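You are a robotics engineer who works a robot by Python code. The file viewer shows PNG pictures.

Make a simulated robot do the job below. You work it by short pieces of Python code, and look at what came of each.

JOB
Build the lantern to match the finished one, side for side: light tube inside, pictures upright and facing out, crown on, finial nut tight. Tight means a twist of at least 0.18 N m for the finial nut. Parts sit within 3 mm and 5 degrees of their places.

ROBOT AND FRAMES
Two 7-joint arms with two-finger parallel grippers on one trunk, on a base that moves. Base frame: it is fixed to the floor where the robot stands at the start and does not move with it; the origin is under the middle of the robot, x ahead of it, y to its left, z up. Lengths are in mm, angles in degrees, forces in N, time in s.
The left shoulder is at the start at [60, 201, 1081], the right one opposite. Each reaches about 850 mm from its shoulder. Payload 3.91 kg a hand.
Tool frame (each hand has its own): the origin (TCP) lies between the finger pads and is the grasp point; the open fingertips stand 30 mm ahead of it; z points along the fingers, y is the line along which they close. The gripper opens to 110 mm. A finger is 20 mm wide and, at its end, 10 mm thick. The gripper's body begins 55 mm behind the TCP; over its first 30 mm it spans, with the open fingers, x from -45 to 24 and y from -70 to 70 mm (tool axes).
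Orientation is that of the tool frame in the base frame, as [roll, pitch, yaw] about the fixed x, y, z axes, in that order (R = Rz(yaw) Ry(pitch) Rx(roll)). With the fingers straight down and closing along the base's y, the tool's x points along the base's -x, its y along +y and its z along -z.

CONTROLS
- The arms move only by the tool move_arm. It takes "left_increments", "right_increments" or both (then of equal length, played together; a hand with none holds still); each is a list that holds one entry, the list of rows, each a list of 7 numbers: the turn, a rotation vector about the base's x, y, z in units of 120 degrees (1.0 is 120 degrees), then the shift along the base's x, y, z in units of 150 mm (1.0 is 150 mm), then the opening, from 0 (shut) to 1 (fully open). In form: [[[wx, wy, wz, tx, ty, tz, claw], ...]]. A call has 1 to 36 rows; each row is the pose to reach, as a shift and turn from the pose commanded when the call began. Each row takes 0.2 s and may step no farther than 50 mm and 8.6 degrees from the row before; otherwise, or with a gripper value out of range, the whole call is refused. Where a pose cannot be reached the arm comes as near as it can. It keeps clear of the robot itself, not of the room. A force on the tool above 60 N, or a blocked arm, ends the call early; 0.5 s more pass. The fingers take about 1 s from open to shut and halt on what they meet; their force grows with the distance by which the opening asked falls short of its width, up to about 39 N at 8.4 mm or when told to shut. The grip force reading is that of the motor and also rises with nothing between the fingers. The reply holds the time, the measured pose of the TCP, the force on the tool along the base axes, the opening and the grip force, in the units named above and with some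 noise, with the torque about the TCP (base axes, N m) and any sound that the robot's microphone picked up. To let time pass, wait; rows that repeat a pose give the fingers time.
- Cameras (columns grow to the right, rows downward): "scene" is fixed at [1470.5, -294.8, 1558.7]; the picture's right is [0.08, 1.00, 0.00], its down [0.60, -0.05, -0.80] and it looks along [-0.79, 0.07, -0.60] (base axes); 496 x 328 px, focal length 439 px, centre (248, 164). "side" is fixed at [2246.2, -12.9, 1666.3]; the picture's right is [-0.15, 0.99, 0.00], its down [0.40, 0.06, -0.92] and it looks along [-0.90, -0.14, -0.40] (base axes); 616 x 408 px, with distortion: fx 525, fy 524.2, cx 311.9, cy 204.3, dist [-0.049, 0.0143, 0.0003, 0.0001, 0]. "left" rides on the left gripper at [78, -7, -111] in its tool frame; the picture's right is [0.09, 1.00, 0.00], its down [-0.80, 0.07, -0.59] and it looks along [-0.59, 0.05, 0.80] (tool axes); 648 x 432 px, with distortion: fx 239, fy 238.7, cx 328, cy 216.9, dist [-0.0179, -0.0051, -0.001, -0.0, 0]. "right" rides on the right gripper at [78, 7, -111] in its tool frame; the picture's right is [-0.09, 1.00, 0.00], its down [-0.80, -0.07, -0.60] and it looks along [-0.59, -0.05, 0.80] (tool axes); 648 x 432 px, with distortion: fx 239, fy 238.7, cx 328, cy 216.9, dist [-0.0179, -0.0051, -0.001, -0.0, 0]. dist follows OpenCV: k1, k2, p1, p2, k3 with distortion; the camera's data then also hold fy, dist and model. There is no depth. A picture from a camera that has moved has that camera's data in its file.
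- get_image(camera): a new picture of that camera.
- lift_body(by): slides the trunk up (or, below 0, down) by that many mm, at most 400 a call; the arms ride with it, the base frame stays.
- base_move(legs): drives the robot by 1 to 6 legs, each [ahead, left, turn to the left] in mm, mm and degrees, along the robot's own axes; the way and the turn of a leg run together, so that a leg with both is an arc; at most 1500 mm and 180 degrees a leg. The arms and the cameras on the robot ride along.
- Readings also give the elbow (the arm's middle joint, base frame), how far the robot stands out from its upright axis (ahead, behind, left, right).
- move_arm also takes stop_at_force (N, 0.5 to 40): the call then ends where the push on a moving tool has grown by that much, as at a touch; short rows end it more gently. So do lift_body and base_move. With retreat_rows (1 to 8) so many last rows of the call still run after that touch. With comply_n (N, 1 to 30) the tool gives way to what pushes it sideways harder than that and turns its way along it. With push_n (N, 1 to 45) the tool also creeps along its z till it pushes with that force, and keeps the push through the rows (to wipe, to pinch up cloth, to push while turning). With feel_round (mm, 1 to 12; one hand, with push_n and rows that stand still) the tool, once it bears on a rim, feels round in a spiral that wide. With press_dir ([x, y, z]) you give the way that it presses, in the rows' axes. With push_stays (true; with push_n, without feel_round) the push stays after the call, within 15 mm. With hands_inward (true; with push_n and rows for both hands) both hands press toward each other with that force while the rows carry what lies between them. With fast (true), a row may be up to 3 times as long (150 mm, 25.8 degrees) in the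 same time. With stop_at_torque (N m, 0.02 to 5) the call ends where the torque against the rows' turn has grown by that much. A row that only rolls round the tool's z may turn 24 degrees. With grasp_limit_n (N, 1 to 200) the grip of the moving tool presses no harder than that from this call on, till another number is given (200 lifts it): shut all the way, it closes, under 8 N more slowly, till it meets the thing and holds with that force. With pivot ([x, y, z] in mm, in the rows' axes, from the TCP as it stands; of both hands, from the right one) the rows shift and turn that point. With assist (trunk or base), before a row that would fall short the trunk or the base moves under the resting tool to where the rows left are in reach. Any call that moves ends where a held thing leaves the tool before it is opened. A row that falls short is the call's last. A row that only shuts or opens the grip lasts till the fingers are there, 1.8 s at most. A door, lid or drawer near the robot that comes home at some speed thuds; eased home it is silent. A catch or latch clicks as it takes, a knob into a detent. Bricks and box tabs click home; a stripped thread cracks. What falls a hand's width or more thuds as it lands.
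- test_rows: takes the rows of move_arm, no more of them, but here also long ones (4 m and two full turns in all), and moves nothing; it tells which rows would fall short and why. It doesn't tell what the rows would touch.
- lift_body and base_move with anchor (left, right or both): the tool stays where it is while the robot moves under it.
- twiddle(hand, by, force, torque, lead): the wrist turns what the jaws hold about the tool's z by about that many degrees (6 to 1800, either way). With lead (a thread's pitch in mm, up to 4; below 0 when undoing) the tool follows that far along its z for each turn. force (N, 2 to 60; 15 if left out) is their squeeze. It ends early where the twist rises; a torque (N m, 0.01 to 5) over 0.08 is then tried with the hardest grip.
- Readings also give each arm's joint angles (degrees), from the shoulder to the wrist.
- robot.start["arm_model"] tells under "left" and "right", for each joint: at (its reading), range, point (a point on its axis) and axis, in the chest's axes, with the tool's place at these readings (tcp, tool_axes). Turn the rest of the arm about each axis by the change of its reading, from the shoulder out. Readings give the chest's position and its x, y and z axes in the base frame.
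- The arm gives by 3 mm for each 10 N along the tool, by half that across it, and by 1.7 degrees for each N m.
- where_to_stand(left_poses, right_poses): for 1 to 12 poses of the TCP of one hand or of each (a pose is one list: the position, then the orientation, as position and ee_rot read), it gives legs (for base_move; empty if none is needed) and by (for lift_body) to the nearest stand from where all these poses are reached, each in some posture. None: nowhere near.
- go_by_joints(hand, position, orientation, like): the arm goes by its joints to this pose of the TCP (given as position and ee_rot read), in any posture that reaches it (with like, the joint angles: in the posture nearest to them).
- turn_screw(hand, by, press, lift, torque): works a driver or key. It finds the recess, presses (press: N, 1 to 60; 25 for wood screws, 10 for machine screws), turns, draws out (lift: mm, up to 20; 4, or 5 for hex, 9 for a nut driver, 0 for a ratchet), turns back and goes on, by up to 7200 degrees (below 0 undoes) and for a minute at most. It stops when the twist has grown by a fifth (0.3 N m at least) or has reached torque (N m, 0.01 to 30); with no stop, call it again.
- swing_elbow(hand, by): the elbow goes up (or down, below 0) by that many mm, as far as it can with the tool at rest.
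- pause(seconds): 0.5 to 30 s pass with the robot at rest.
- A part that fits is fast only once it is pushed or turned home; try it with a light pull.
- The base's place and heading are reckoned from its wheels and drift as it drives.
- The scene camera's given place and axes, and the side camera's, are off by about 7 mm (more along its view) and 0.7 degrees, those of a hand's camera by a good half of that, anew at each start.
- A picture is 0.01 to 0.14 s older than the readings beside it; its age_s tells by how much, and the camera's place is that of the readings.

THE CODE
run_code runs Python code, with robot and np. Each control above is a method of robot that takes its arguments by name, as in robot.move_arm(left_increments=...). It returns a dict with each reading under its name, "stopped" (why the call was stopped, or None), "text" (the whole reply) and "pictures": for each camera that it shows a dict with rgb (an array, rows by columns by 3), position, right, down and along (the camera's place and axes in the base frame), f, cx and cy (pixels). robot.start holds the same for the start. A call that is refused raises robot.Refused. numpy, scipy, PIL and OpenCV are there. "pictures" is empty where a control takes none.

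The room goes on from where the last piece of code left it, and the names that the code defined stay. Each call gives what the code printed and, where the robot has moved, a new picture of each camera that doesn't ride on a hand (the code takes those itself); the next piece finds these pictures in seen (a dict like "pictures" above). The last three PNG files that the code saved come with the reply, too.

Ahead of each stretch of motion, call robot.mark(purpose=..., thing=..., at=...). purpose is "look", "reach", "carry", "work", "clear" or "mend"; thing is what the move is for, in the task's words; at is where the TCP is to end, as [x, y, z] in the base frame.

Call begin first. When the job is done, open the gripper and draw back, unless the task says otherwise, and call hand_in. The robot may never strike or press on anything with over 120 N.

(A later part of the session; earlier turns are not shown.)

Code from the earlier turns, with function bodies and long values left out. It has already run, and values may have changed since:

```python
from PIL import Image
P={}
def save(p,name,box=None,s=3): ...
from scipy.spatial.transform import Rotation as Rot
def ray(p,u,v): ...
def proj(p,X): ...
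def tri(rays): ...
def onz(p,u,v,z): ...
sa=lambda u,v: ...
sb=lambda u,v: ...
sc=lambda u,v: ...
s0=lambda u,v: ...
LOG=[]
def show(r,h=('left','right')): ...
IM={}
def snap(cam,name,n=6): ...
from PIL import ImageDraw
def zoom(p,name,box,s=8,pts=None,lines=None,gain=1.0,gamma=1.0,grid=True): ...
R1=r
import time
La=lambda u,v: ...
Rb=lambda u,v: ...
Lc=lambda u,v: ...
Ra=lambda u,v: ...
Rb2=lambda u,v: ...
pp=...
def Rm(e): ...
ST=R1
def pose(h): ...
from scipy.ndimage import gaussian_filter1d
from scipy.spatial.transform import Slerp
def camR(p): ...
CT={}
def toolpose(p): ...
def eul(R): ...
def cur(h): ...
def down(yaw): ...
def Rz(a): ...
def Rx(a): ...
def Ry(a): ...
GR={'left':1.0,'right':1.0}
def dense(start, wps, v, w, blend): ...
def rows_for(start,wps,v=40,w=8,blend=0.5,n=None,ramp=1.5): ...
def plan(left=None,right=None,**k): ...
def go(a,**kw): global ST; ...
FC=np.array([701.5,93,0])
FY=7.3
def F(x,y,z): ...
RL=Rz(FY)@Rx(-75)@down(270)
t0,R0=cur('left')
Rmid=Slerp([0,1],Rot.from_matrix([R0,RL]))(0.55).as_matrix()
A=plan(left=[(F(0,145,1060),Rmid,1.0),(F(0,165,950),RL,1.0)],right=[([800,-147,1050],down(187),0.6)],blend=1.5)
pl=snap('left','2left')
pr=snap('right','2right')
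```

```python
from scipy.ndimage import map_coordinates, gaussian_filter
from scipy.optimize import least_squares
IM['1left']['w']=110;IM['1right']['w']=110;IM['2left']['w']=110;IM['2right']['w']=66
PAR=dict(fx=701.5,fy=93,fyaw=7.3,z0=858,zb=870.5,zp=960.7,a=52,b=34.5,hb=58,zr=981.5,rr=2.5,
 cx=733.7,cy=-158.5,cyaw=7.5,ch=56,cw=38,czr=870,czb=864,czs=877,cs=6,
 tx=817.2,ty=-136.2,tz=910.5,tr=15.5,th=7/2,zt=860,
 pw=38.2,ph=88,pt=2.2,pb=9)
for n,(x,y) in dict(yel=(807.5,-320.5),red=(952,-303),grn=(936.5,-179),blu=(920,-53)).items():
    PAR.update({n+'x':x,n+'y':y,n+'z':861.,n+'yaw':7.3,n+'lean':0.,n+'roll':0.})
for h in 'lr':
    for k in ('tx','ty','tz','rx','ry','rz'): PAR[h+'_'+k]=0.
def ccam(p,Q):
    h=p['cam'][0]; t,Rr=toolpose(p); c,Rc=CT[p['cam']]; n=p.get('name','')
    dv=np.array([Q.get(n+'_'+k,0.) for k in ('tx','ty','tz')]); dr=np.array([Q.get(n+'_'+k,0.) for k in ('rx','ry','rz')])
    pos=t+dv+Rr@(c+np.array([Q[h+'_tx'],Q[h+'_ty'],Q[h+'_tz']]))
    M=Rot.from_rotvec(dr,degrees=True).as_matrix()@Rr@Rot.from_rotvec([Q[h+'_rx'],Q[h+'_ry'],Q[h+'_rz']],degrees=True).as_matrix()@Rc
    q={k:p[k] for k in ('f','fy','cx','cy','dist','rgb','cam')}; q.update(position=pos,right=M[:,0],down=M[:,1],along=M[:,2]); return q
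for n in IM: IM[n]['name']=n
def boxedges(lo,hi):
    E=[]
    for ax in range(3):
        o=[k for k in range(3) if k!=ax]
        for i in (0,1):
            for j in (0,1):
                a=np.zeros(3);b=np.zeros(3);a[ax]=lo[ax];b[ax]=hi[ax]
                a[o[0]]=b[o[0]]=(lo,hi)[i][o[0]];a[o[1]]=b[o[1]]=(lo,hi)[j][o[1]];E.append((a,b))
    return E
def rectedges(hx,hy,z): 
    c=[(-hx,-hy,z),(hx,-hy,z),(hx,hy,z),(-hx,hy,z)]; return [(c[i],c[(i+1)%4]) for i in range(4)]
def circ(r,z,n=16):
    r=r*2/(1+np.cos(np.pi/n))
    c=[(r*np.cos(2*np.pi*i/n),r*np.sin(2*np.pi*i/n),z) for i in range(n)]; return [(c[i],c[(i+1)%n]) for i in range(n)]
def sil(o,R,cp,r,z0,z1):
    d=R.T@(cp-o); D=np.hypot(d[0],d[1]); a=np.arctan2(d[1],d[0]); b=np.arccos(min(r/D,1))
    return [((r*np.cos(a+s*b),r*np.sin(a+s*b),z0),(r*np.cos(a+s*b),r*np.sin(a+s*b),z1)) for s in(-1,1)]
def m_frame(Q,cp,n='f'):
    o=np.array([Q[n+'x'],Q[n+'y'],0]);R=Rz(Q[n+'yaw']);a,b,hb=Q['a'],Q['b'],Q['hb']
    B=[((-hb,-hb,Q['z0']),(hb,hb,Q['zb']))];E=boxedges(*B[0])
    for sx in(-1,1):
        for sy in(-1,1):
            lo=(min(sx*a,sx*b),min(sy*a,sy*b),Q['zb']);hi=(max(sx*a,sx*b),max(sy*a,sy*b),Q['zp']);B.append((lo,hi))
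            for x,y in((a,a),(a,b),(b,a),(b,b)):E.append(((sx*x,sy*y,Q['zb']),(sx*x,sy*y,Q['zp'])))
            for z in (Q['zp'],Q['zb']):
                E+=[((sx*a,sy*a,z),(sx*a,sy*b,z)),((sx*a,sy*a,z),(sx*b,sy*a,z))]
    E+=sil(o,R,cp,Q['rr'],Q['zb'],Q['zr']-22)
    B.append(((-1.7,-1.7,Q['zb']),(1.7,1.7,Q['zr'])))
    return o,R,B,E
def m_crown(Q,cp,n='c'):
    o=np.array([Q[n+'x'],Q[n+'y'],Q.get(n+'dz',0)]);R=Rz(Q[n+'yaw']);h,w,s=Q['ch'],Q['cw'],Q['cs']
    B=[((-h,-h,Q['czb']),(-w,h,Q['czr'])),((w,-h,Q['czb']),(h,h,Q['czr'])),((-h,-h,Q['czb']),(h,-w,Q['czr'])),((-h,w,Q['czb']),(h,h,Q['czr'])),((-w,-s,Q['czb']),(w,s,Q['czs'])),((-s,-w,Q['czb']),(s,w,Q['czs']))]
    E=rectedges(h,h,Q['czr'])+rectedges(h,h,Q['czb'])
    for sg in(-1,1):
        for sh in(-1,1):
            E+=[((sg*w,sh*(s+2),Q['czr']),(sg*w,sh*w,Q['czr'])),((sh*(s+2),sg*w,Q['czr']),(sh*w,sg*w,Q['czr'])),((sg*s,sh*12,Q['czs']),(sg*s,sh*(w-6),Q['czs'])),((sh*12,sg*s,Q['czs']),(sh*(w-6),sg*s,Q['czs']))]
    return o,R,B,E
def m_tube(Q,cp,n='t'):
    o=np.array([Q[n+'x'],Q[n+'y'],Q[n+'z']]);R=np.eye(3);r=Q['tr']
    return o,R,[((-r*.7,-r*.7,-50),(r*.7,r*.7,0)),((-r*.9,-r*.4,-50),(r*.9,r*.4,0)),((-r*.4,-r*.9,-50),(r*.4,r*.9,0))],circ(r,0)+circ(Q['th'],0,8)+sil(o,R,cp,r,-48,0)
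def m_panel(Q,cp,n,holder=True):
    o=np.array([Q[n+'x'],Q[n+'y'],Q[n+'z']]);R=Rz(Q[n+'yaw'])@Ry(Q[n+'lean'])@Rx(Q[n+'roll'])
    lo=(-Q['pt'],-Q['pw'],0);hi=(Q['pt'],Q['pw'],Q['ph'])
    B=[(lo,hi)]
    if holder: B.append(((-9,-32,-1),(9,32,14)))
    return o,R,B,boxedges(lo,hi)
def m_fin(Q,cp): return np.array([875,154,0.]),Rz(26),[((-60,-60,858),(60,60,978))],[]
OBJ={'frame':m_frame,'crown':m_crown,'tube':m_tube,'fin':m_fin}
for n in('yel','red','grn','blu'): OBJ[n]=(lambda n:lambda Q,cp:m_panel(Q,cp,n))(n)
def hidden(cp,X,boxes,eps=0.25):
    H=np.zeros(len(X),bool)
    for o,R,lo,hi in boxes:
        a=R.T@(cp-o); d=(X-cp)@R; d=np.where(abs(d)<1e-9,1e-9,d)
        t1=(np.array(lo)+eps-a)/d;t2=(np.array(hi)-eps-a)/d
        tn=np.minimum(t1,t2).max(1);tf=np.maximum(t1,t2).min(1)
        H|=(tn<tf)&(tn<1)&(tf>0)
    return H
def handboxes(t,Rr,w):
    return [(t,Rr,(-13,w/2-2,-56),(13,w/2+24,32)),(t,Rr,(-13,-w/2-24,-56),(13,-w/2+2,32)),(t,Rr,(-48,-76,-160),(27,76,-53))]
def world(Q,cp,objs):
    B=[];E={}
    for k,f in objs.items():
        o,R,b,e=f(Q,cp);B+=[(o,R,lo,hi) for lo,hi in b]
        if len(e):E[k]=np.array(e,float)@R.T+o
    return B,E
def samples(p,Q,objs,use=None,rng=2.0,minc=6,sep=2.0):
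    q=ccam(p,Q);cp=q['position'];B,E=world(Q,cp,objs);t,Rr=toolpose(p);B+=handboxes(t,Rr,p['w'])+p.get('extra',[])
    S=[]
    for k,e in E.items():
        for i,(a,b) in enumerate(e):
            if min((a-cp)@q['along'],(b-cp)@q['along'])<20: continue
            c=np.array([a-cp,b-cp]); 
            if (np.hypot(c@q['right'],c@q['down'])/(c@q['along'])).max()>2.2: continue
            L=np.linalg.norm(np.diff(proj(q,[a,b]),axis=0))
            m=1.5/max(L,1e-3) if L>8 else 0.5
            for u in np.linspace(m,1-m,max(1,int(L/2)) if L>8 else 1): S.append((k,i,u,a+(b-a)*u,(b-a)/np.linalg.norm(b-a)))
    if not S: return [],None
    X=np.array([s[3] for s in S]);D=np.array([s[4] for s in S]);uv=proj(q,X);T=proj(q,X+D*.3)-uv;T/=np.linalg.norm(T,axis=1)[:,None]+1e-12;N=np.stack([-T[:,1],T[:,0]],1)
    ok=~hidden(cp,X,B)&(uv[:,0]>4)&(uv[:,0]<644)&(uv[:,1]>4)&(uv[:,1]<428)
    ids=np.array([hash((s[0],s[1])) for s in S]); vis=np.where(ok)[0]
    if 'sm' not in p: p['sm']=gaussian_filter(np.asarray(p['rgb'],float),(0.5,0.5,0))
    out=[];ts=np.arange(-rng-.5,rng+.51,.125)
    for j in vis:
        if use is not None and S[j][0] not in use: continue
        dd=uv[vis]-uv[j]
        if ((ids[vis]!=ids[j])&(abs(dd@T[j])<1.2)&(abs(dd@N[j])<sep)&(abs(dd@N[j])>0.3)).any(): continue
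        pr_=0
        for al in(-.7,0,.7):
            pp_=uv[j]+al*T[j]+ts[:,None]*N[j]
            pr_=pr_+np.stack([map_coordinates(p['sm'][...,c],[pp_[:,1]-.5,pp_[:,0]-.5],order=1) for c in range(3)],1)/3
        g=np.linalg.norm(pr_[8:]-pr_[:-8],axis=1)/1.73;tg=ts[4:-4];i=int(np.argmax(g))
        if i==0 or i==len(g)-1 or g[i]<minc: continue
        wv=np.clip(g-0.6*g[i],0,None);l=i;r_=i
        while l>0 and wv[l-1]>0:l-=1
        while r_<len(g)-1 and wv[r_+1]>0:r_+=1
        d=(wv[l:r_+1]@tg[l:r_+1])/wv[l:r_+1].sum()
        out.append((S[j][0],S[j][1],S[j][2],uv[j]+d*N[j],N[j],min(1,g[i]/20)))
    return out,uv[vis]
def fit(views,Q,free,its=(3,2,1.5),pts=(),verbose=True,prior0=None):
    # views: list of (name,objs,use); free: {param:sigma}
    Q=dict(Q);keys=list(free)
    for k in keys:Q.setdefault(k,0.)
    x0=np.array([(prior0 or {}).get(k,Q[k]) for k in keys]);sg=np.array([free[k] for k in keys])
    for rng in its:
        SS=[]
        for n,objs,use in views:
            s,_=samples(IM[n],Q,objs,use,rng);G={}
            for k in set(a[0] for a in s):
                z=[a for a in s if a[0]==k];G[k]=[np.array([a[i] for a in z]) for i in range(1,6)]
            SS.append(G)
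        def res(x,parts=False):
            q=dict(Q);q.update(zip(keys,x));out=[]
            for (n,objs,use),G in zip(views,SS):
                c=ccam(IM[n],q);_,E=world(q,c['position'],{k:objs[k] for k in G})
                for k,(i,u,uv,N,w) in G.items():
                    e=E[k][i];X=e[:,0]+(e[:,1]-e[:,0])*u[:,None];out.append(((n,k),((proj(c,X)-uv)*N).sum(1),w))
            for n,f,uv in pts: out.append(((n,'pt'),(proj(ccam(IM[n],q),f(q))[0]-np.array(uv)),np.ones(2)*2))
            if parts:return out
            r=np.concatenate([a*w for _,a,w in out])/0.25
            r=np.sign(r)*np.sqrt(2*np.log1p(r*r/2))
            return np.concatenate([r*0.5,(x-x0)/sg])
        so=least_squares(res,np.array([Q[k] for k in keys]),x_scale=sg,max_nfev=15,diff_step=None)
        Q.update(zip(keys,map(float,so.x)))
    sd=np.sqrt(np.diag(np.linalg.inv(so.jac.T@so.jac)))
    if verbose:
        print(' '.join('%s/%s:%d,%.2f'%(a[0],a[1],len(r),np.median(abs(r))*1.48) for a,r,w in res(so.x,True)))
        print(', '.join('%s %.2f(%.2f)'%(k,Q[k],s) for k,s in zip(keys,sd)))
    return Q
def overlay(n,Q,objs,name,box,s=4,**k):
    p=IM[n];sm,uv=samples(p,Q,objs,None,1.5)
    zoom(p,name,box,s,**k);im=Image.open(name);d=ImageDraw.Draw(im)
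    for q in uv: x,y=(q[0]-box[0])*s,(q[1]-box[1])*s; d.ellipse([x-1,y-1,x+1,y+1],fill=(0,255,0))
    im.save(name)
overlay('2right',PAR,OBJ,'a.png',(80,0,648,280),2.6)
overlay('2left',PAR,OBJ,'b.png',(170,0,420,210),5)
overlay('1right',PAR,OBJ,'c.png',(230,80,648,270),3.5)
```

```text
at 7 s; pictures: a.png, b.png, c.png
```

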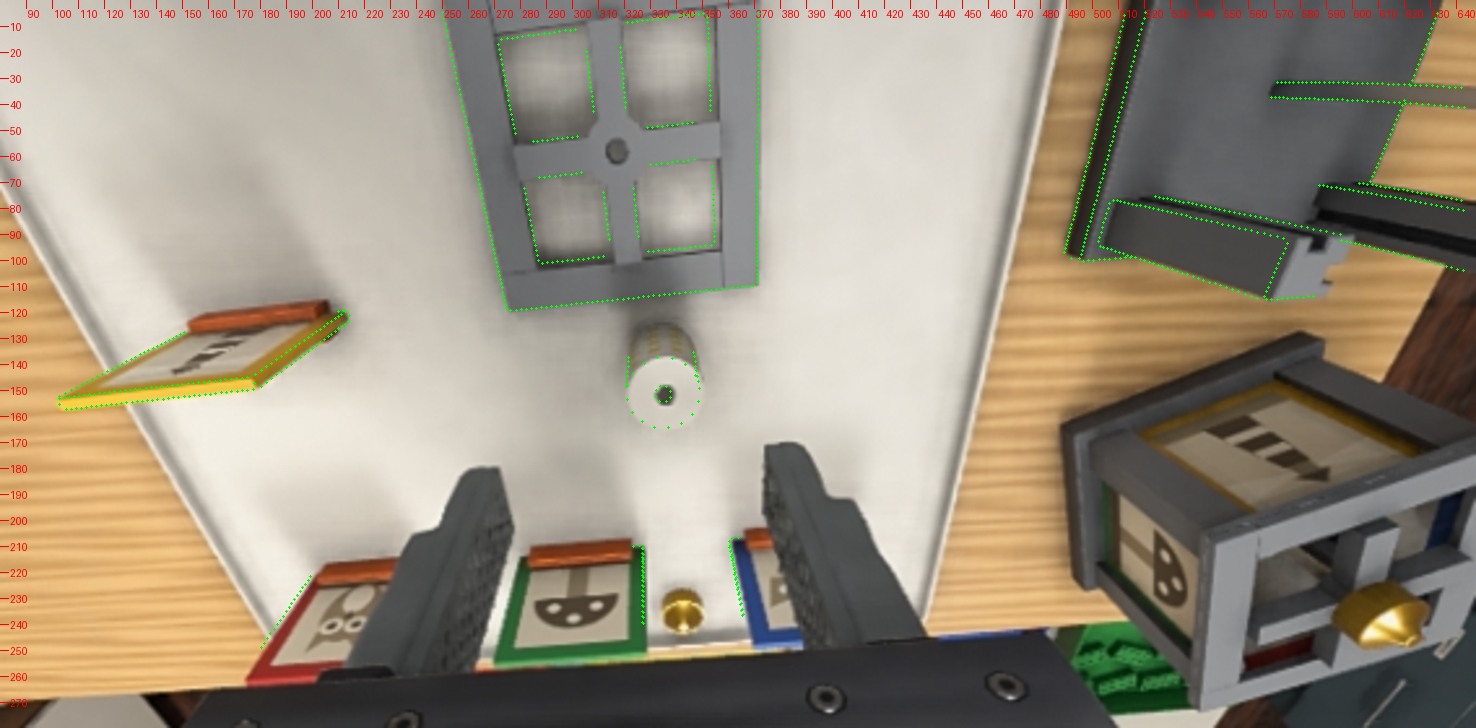

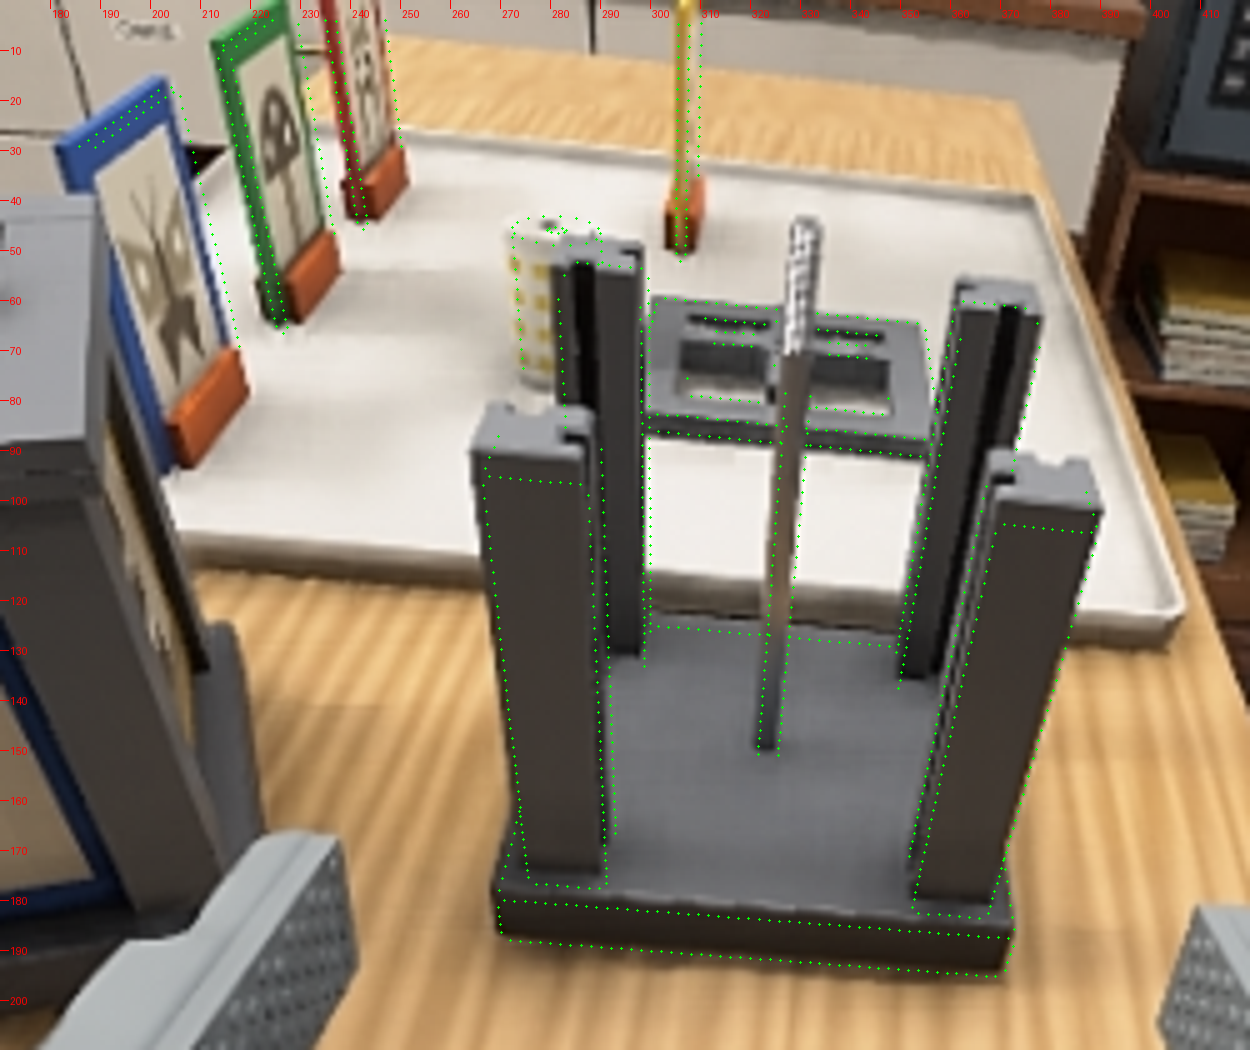

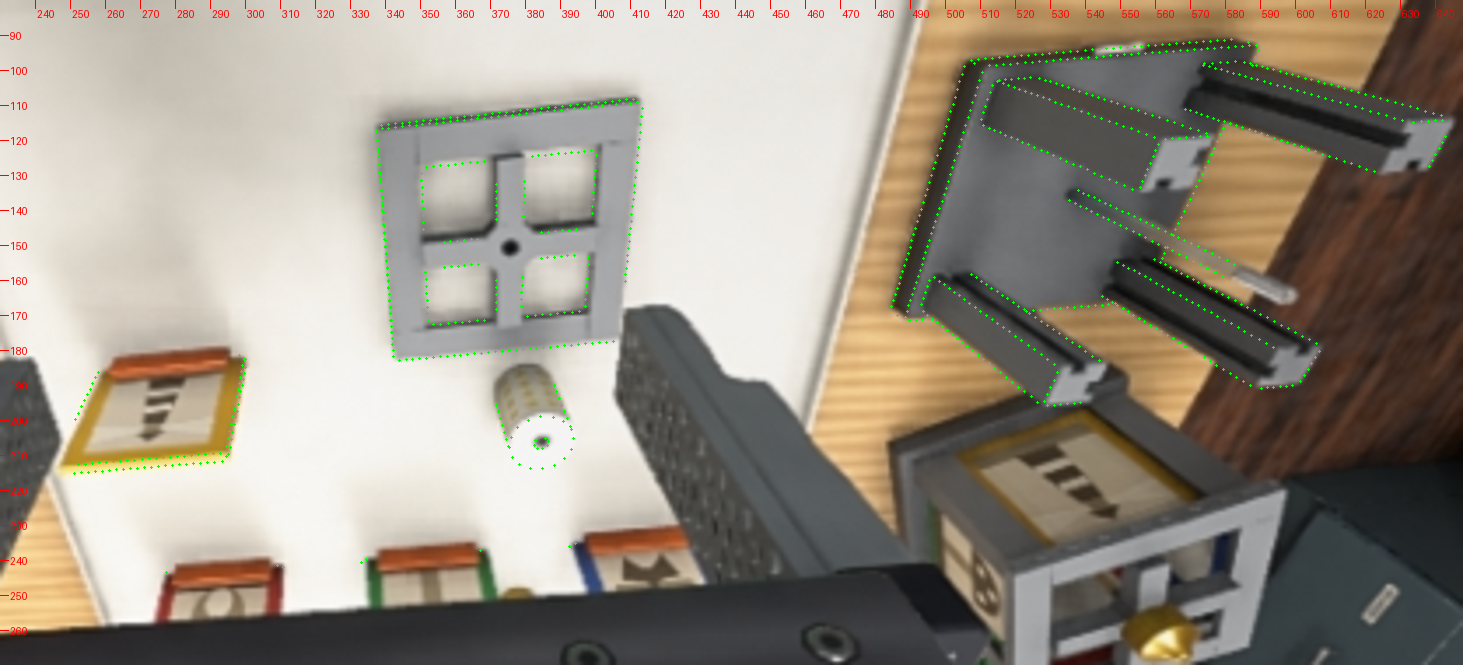

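```python
def handboxes(t,Rr,w):
    return [(t,Rr,(-12,w/2-2,-56),(12,w/2+14,31)),(t,Rr,(-12,-w/2-14,-56),(12,-w/2+2,31)),(t,Rr,(-12,w/2-2,-56),(12,w/2+19,10)),(t,Rr,(-12,-w/2-19,-56),(12,-w/2+2,10)),(t,Rr,(-45,-72,-160),(23,72,-56))]
def fpt(x,y,z,n='f'):
    return lambda Q:np.array([Q[n+'x'],Q[n+'y'],0])+Rz(Q[n+'yaw'])@np.array([x(Q),y(Q),0])+np.array([0,0,Q[z]])
Lb=lambda u,v:(170+u/5,v/5)
PTS=[('2left',fpt(lambda q:q['a'],lambda q:q['a'],'zp'),Lb(472,450)),('2left',fpt(lambda q:-q['a'],lambda q:q['a'],'zp'),Lb(1103,507)),
('2left',fpt(lambda q:0,lambda q:0,'zr'),Lb(806,222)),('1left',fpt(lambda q:0,lambda q:0,'zr'),La(510,703)),('1right',fpt(lambda q:0,lambda q:0,'zr'),Rb(718,506)),
('2left',fpt(lambda q:q['hb'],lambda q:q['hb'],'zb'),Lb(492,888)),('2left',fpt(lambda q:-q['hb'],lambda q:q['hb'],'zb'),Lb(1013,925))]
def mkfree(views,extra,vs=(0.4,0.06)):
    fr={}
    for h in 'lr':
        fr.update({h+'_t'+k:2.5 for k in 'xyz'});fr.update({h+'_r'+k:0.4 for k in 'xyz'})
    fr.update(extra)
    for v in views:
        fr.update({v[0]+'_t'+k:vs[0] for k in 'xyz'});fr.update({v[0]+'_r'+k:vs[1] for k in 'xyz'})
    return fr
EX={k:10 for k in 'fx fy fyaw z0 zb zp a b hb zr rr cx cy cyaw ch cw czr czb czs cs tx ty tz tr th'.split()}
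V=[(n,OBJ,('frame','crown','tube')) for n in('1left','1right','2left','2right')]
Z0={k:0. for k in mkfree(V,{})}
t=time.time()
Q=fit(V,PAR,mkfree(V,EX),its=(3,3,2,1.5),pts=PTS,prior0=Z0);print(time.time()-t)
overlay('2right',Q,OBJ,'a.png',(80,0,648,280),2.6)
overlay('2left',Q,OBJ,'b.png',(170,0,420,210),5)
overlay('1left',Q,OBJ,'c.png',(0,30,350,250),4)
```

```text
1left/tube:39,0.21 1left/frame:275,0.20 1left/crown:317,0.14 1right/tube:24,0.21 1right/frame:465,0.23 1right/crown:237,0.31 2left/tube:17,0.67 2left/frame:472,0.27 2left/crown:123,0.20 2right/tube:26,0.32 2right/frame:366,0.17 2right/crown:353,0.37 2left/pt:2,0.53 2left/pt:2,0.38 2left/pt:2,1.62 1left/pt:2,0.09 1right/pt:2,0.22 2left/pt:2,0.54 2left/pt:2,1.03
l_tx 0.15(0.94), l_ty 1.28(0.93), l_tz 1.39(1.30), l_rx 0.09(0.07), l_ry -0.10(0.06), l_rz -0.02(0.08), r_tx -0.69(1.09), r_ty -2.02(1.41), r_tz -1.01(1.30), r_rx -0.63(0.06), r_ry -0.06(0.07), r_rz -0.07(0.09), fx 701.57(1.03), fy 94.70(0.86), fyaw 7.37(0.09), z0 860.63(1.26), zb 875.78(1.23), zp 965.65(1.17), a 51.88(0.15), b 34.14(0.11), hb 57.70(0.18), zr 985.52(1.20), rr 2.92(0.05), cx 734.74(1.13), cy -156.01(1.24), cyaw 7.52(0.10), ch 56.12(0.17), cw 40.36(0.13), czr 871.05(1.25), czb 862.70(1.26), czs 877.88(1.25), cs 5.87(0.07), tx 817.81(1.21), ty -133.92(1.21), tz 912.25(1.24), tr 16.17(0.12), th 3.71(0.24), 1left_tx -0.15(0.37), 1left_ty 0.12(0.38), 1left_tz 0.10(0.36), 1left_rx -0.00(0.05), 1left_ry -0.04(0.05), 1left_rz 0.02(0.05), 1right_tx 0.16(0.36), 1right_ty 0.09(0.35), 1right_tz 0.09(0.34), 1right_rx -0.01(0.05), 1right_ry -0.02(0.05), 1right_rz -0.00(0.05), 2left_tx 0.12(0.38), 2left_ty -0.08(0.38), 2left_tz -0.16(0.37), 2left_rx -0.04(0.05), 2left_ry -0.02(0.05), 2left_rz -0.01(0.05), 2right_tx -0.13(0.35), 2right_ty -0.14(0.34), 2right_tz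 -0.06(0.34), 2right_rx 0.02(0.05), 2right_ry 0.02(0.05), 2right_rz 0.00(0.05)
34.428014039993286
at 7 s; pictures: a.png, b.png, c.png
```

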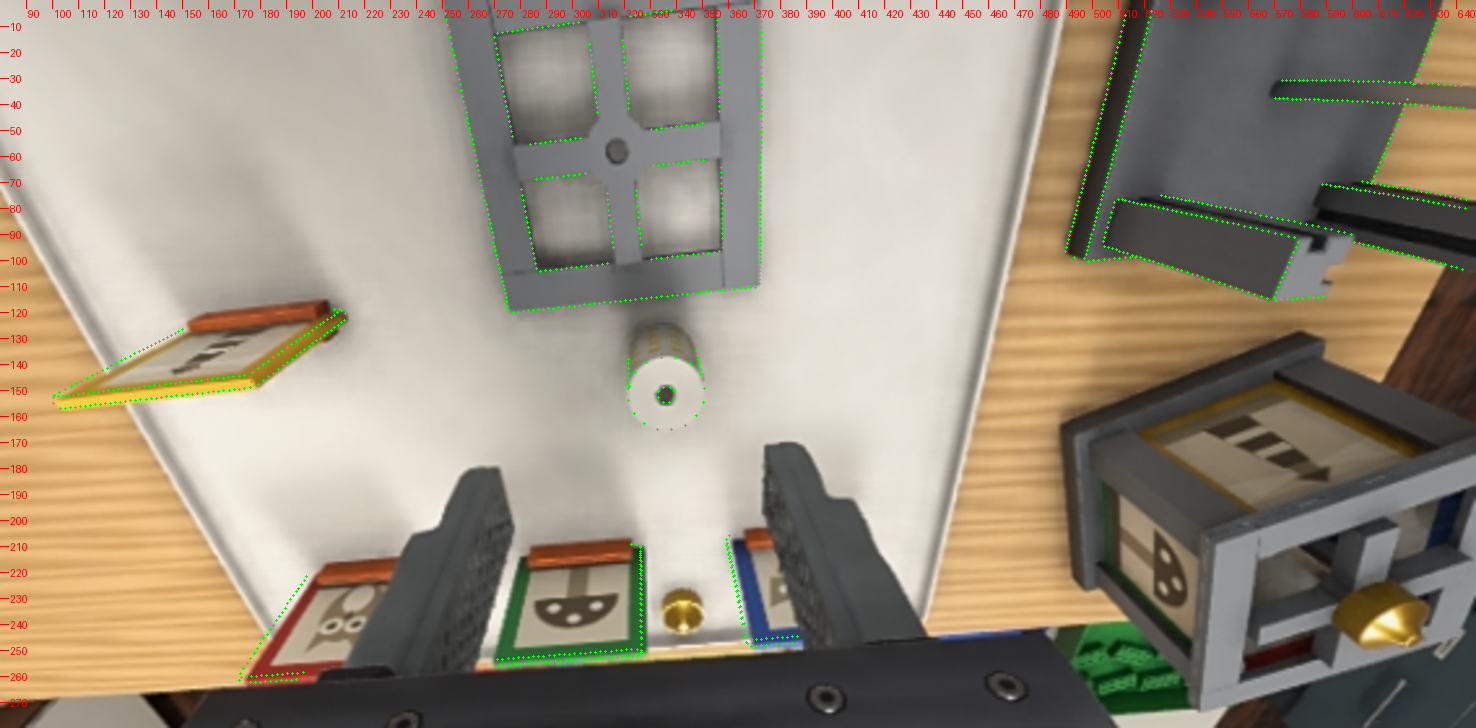

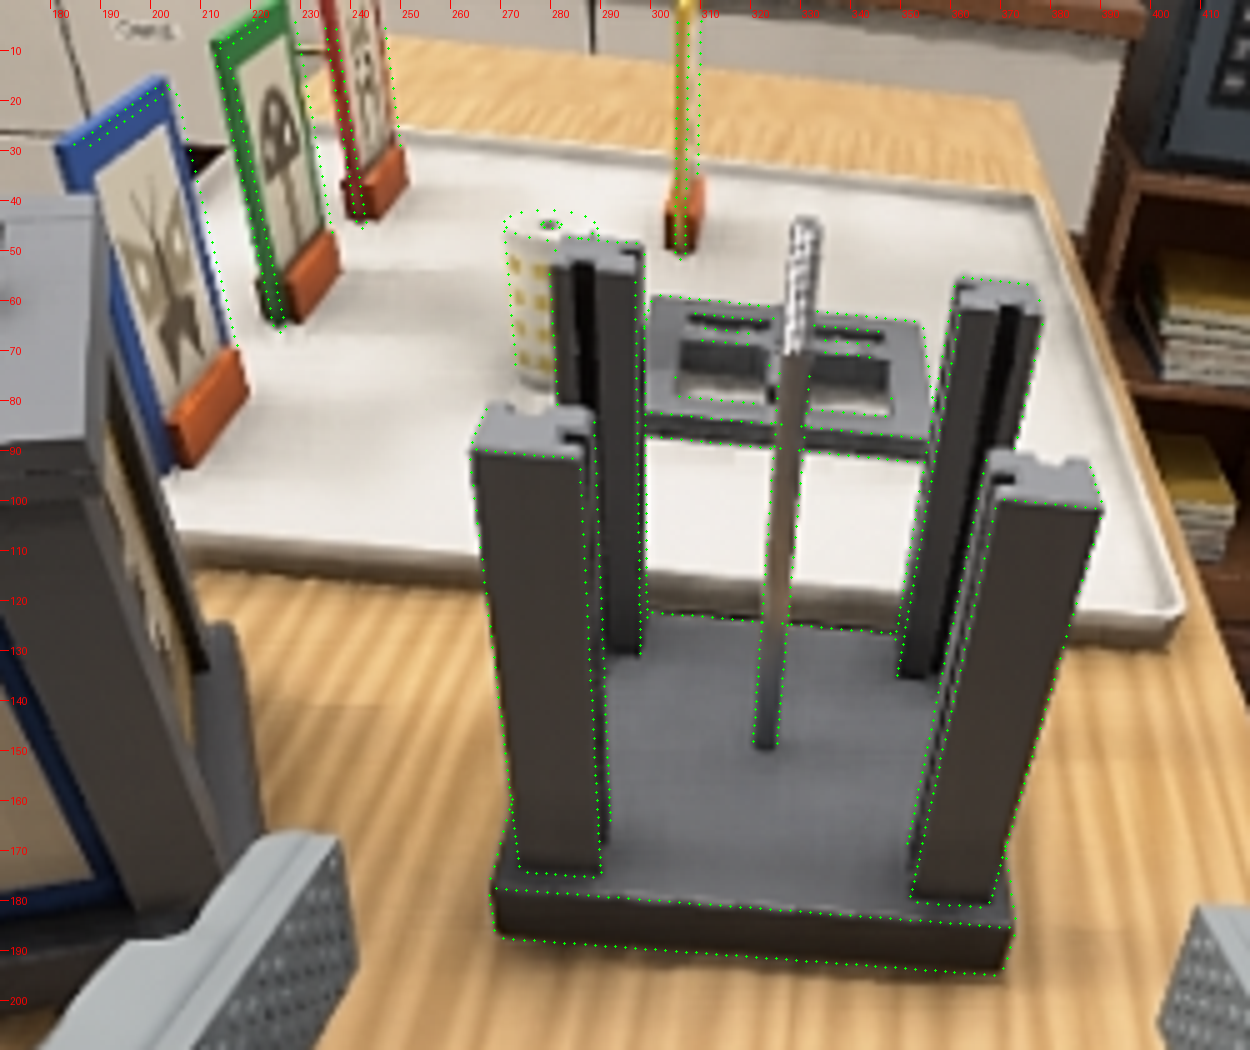

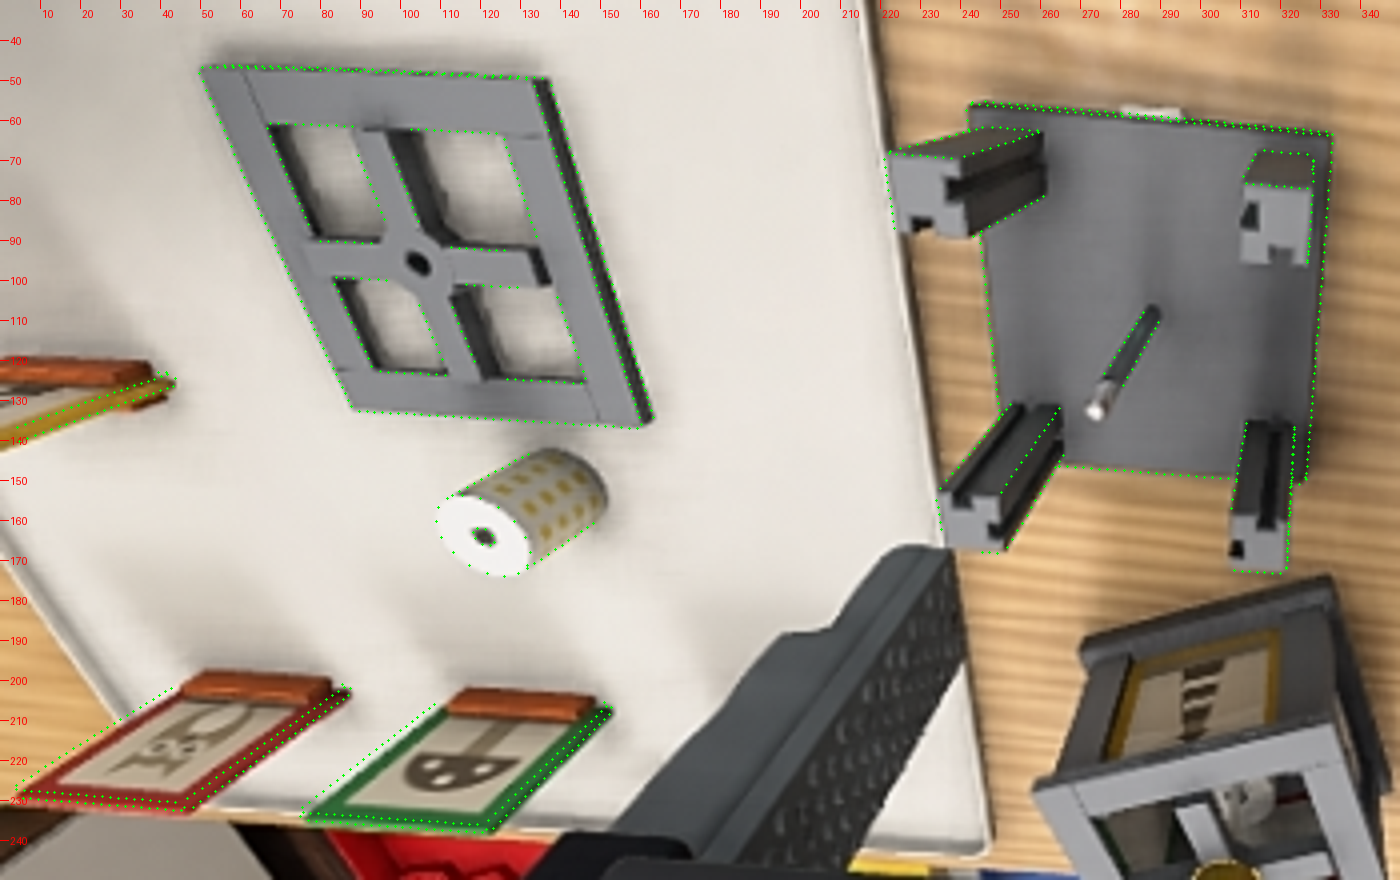

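```python
def tippt(n,sx,sy):
    t,Rr=toolpose(IM[n]);w=IM[n]['w']
    return lambda Q:t+np.array([Q.get(n+'_'+k,0.) for k in('tx','ty','tz')])+Rr@np.array([sx*Q['fw'],sy*(w/2+Q['fg']),Q['ft']])
Q.update(fw=9.,ft=30.,fg=0.)
TP=[('1right',tippt('1right',1,1),(408.4,168.4)),('1right',tippt('1right',-1,1),(405.4,192.7)),('1right',tippt('1right',1,-1),(239.5,182.4)),('1right',tippt('1right',-1,-1),(247.5,206))]
for n,f,uv in TP: print(proj(ccam(IM[n],Q),f(Q)).round(1),uv)
for n in('yel','red','grn','blu'): Q[n+'x']+=1.5;Q[n+'y']+=2.5;Q[n+'z']+=2
Q['pw']=37.8
EP={'pw':2,'ph':3,'pt':1}
for n in('yel','red','grn','blu'): EP.update({n+'x':5,n+'y':5,n+'z':2,n+'yaw':2,n+'lean':2})
V4=[(n,OBJ,('yel','red','grn','blu')) for n in('1left','1right','2left','2right')]
Q=fit(V4,Q,EP,its=(3,2.5,2,1.5))
overlay('2right',Q,OBJ,'a.png',(80,100,420,280),4)
overlay('2left',Q,OBJ,'b.png',(170,0,320,110),8)
zoom(IM['2right'],'c.png',(250,110,410,225),9)
```

```text
[[410.7 165.6]] (408.4, 168.4)
[[407.6 190. ]] (405.4, 192.7)
[[241.7 179.8]] (239.5, 182.4)
[[249.4 202.7]] (247.5, 206)
1left/yel:34,0.13 1left/red:88,0.21 1left/grn:90,0.19 1right/yel:92,0.17 1right/red:22,0.30 1right/grn:23,0.24 1right/blu:12,0.02 2left/yel:34,0.54 2left/red:35,0.31 2left/grn:52,0.18 2left/blu:24,0.16 2right/yel:90,0.49 2right/red:55,0.08 2right/grn:51,0.17 2right/blu:59,0.12
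pw 37.07(0.11), ph 88.82(0.96), pt 0.01(0.04), yelx 807.90(0.28), yely -316.80(0.16), yelz 859.79(1.02), yelyaw 4.64(0.20), yellean -0.39(0.20), redx 951.49(0.39), redy -298.83(0.30), redz 863.64(1.00), redyaw 3.97(0.25), redlean -0.30(0.24), grnx 937.65(0.41), grny -174.68(0.14), grnz 864.03(1.01), grnyaw 7.27(0.45), grnlean 0.12(0.28), blux 915.96(1.42), bluy -52.55(0.36), bluz 864.70(1.03), bluyaw 7.15(0.70), blulean 0.46(0.87)
at 7 s; pictures: a.png, b.png, c.png
```

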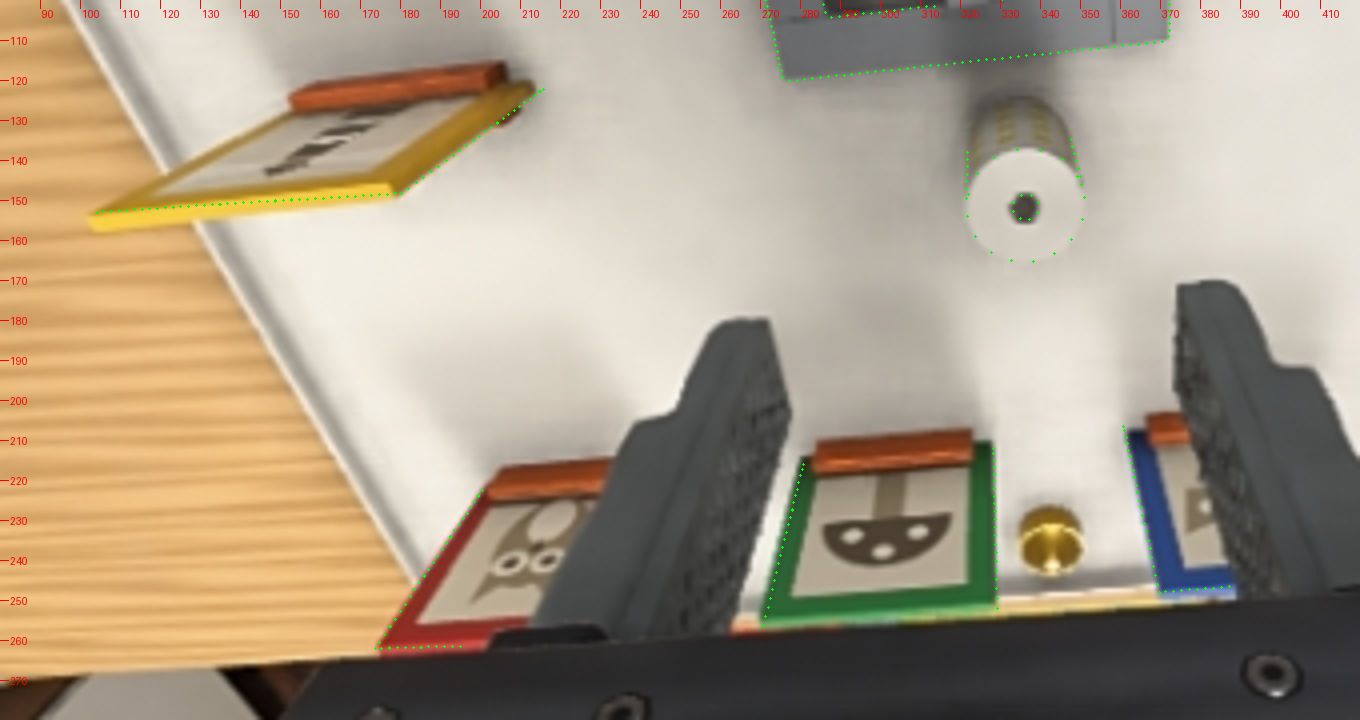

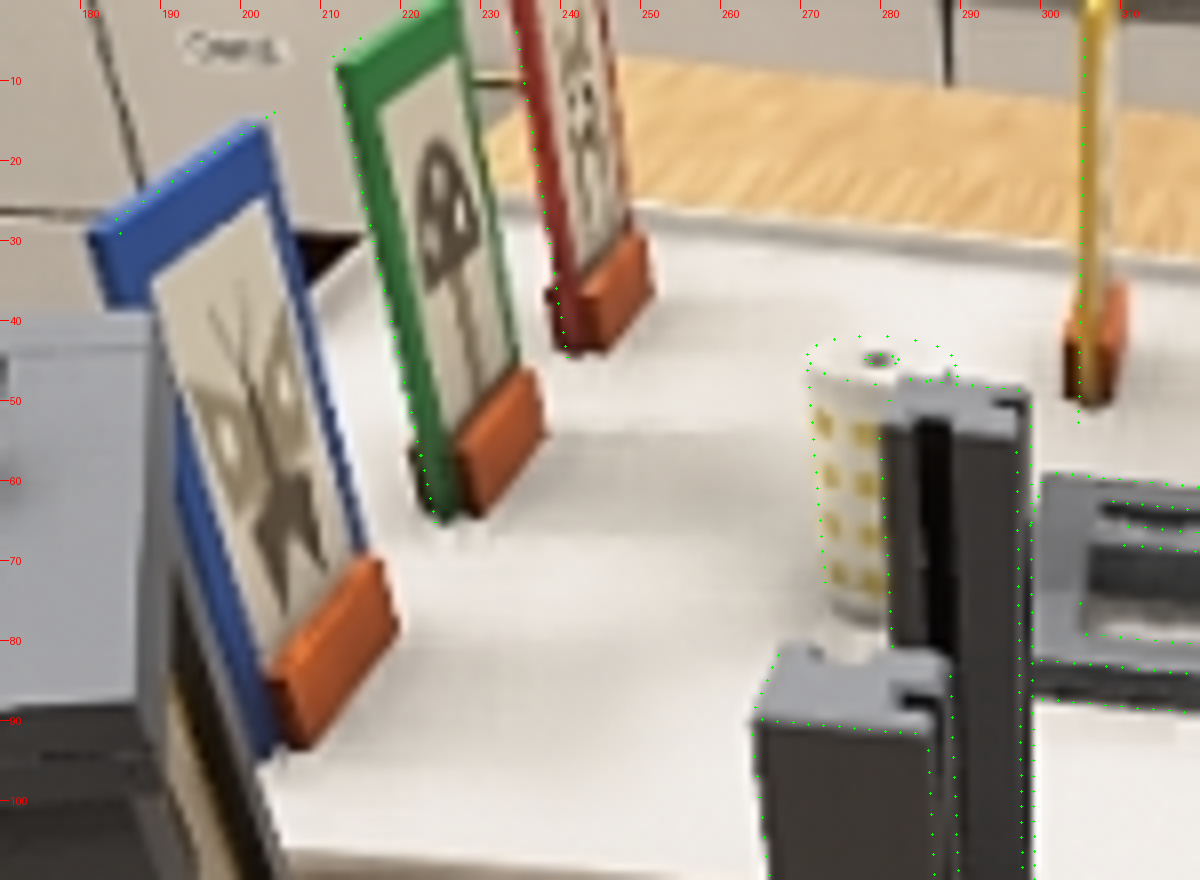

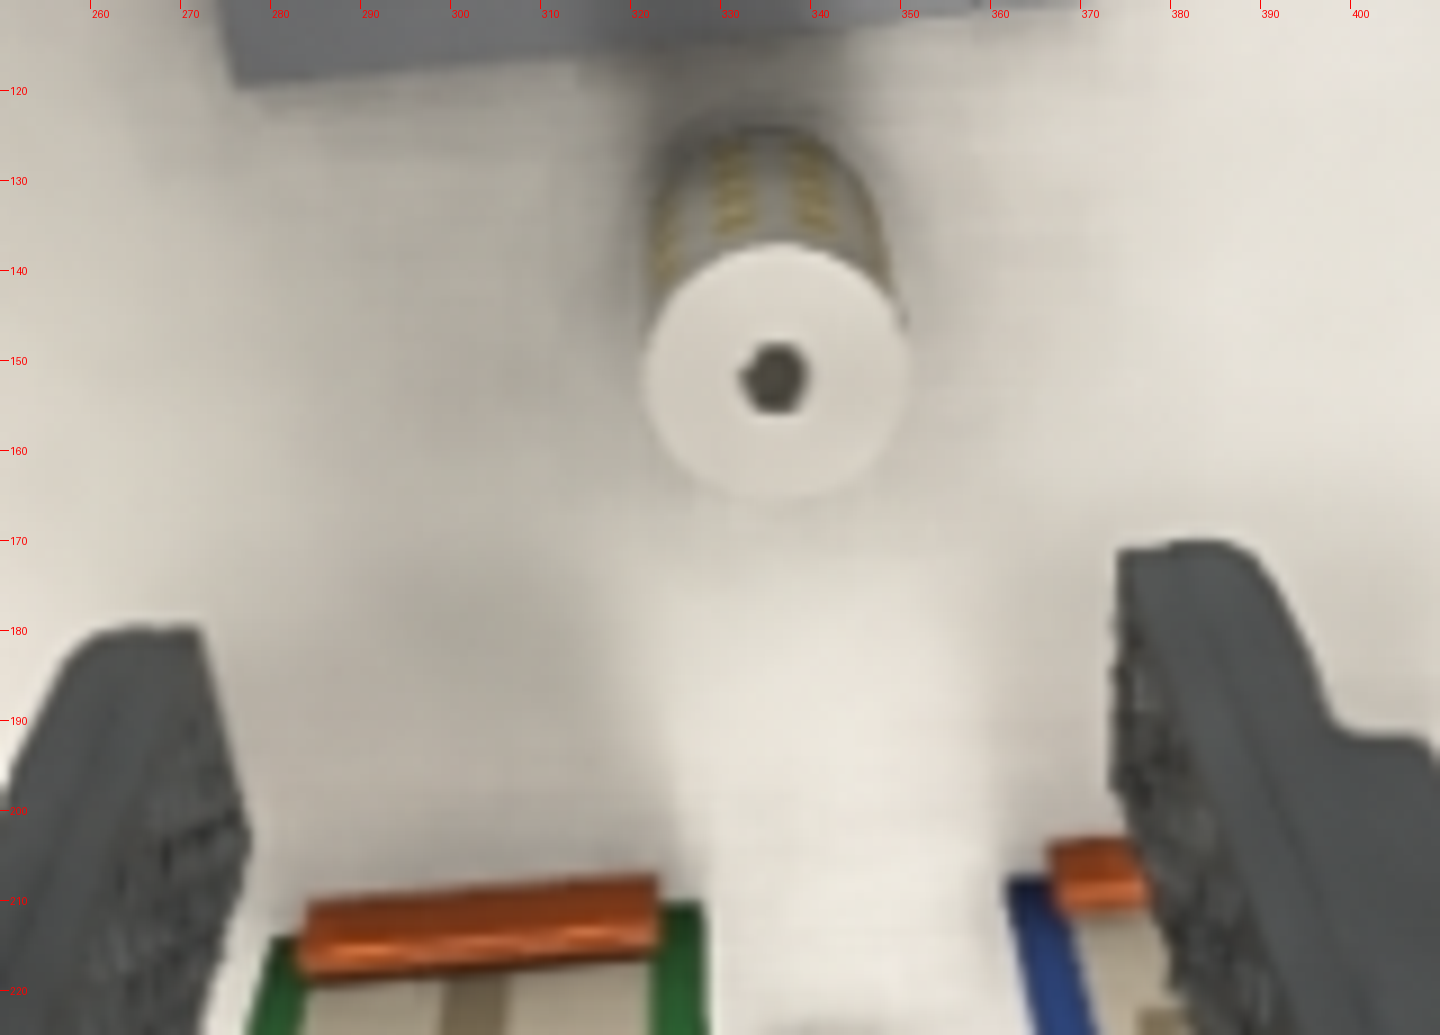

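```python
Rc2=lambda u,v:(250+u/9,110+v/9)
TP+=[('2right',tippt('2right',1,1),Rc2(1117,549)),('2right',tippt('2right',1,-1),Rc2(201,624)),('2right',tippt('2right',-1,-1),Rc2(252,838)),('2right',tippt('2right',-1,1),Rc2(1109,785))]
Q['pt']=2.25
EX2=dict(EX,fw=1,ft=0.7,fg=0.3)
Z0.update(ft=30.,fg=0.,fw=9.)
Q=fit(V,Q,mkfree(V,EX2),its=(2,1.5),pts=PTS+TP,prior0=Z0)
```

```text
1left/tube:39,0.21 1left/frame:270,0.20 1left/crown:317,0.14 1right/tube:23,0.21 1right/frame:467,0.22 1right/crown:236,0.31 2left/tube:17,0.64 2left/frame:482,0.26 2left/crown:123,0.20 2right/tube:26,0.32 2right/frame:349,0.15 2right/crown:351,0.35 2left/pt:2,0.53 2left/pt:2,0.36 2left/pt:2,1.57 1left/pt:2,0.13 1right/pt:2,0.25 2left/pt:2,0.53 2left/pt:2,1.06 1right/pt:2,0.35 1right/pt:2,0.04 1right/pt:2,0.01 1right/pt:2,0.37 2right/pt:2,0.18 2right/pt:2,0.29 2right/pt:2,0.15 2right/pt:2,1.35
l_tx 0.77(0.57), l_ty 2.09(0.52), l_tz 1.10(0.86), l_rx 0.05(0.06), l_ry -0.09(0.06), l_rz 0.03(0.06), r_tx 0.86(0.36), r_ty -0.41(0.19), r_tz -0.90(0.75), r_rx -0.65(0.06), r_ry -0.08(0.07), r_rz 0.00(0.07), fx 700.33(0.44), fy 95.47(0.43), fyaw 7.29(0.06), z0 861.84(0.60), zb 876.78(0.59), zp 966.41(0.60), a 51.74(0.08), b 34.06(0.06), hb 57.55(0.10), zr 986.26(0.68), rr 2.92(0.04), cx 733.07(0.43), cy -154.61(0.30), cyaw 7.45(0.08), ch 55.97(0.10), cw 40.26(0.08), czr 872.03(0.61), czb 863.70(0.61), czs 878.84(0.62), cs 5.86(0.07), tx 815.97(0.46), ty -132.69(0.34), tz 913.11(0.67), tr 16.13(0.11), th 3.71(0.24), fw 9.21(0.10), ft 29.44(0.58), fg 0.12(0.20), 1left_tx -0.30(0.36), 1left_ty 0.04(0.37), 1left_tz 0.07(0.35), 1left_rx -0.02(0.05), 1left_ry -0.03(0.05), 1left_rz 0.01(0.05), 1right_tx 0.38(0.32), 1right_ty 0.19(0.33), 1right_tz 0.01(0.32), 1right_rx 0.00(0.05), 1right_ry -0.01(0.05), 1right_rz -0.00(0.04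), 2left_tx 0.03(0.37), 2left_ty -0.02(0.37), 2left_tz -0.28(0.35), 2left_rx -0.02(0.05), 2left_ry -0.00(0.05), 2left_rz -0.02(0.05), 2right_tx -0.11(0.30), 2right_ty -0.22(0.30), 2right_tz 0.19(0.30), 2right_rx 0.01(0.05), 2right_ry 0.01(0.05), 2right_rz 0.00(0.04)
at 7 s; pictures: none, as the robot has not moved
```

```python
_snap=snap
WID={'left':110,'right':66}
def snap(cam,name,n=6):
    p=_snap(cam,name,n);p['name']=name
    if cam in('left','right'): p['w']=ST[cam+'_width']
    return p
robot.mark(purpose='reach',thing='light tube',at=[816,-132.7,926])
A=plan(right=[([816,-132.7,985],down(187.3),0.5),([816,-132.7,926],down(187.3),0.45)],v=30)
r=go(A)
pr=snap('right','3right'); t,Rr=toolpose(pr); print(t.round(2),eul(Rr).round(2))
overlay('3right',Q,OBJ,'a.png',(200,100,450,290),5)
```

```text
t 9.0 stopped None
right [814.6, -132.6, 925.3] [-179.9, -0.1, -172.9] F [0.0, -0.7, -0.7] T [0.02, -0.02, -0.02] w 49.8 g 0.1 q [2.2, 43.2, 11.9, 90.2, -35.1, 55.1, 29.0]
[ 812.77 -133.4   926.31] [-1.7982e+02 -8.0000e-02 -1.7309e+02]
at 9 s; pictures: scene, side, a.png
```

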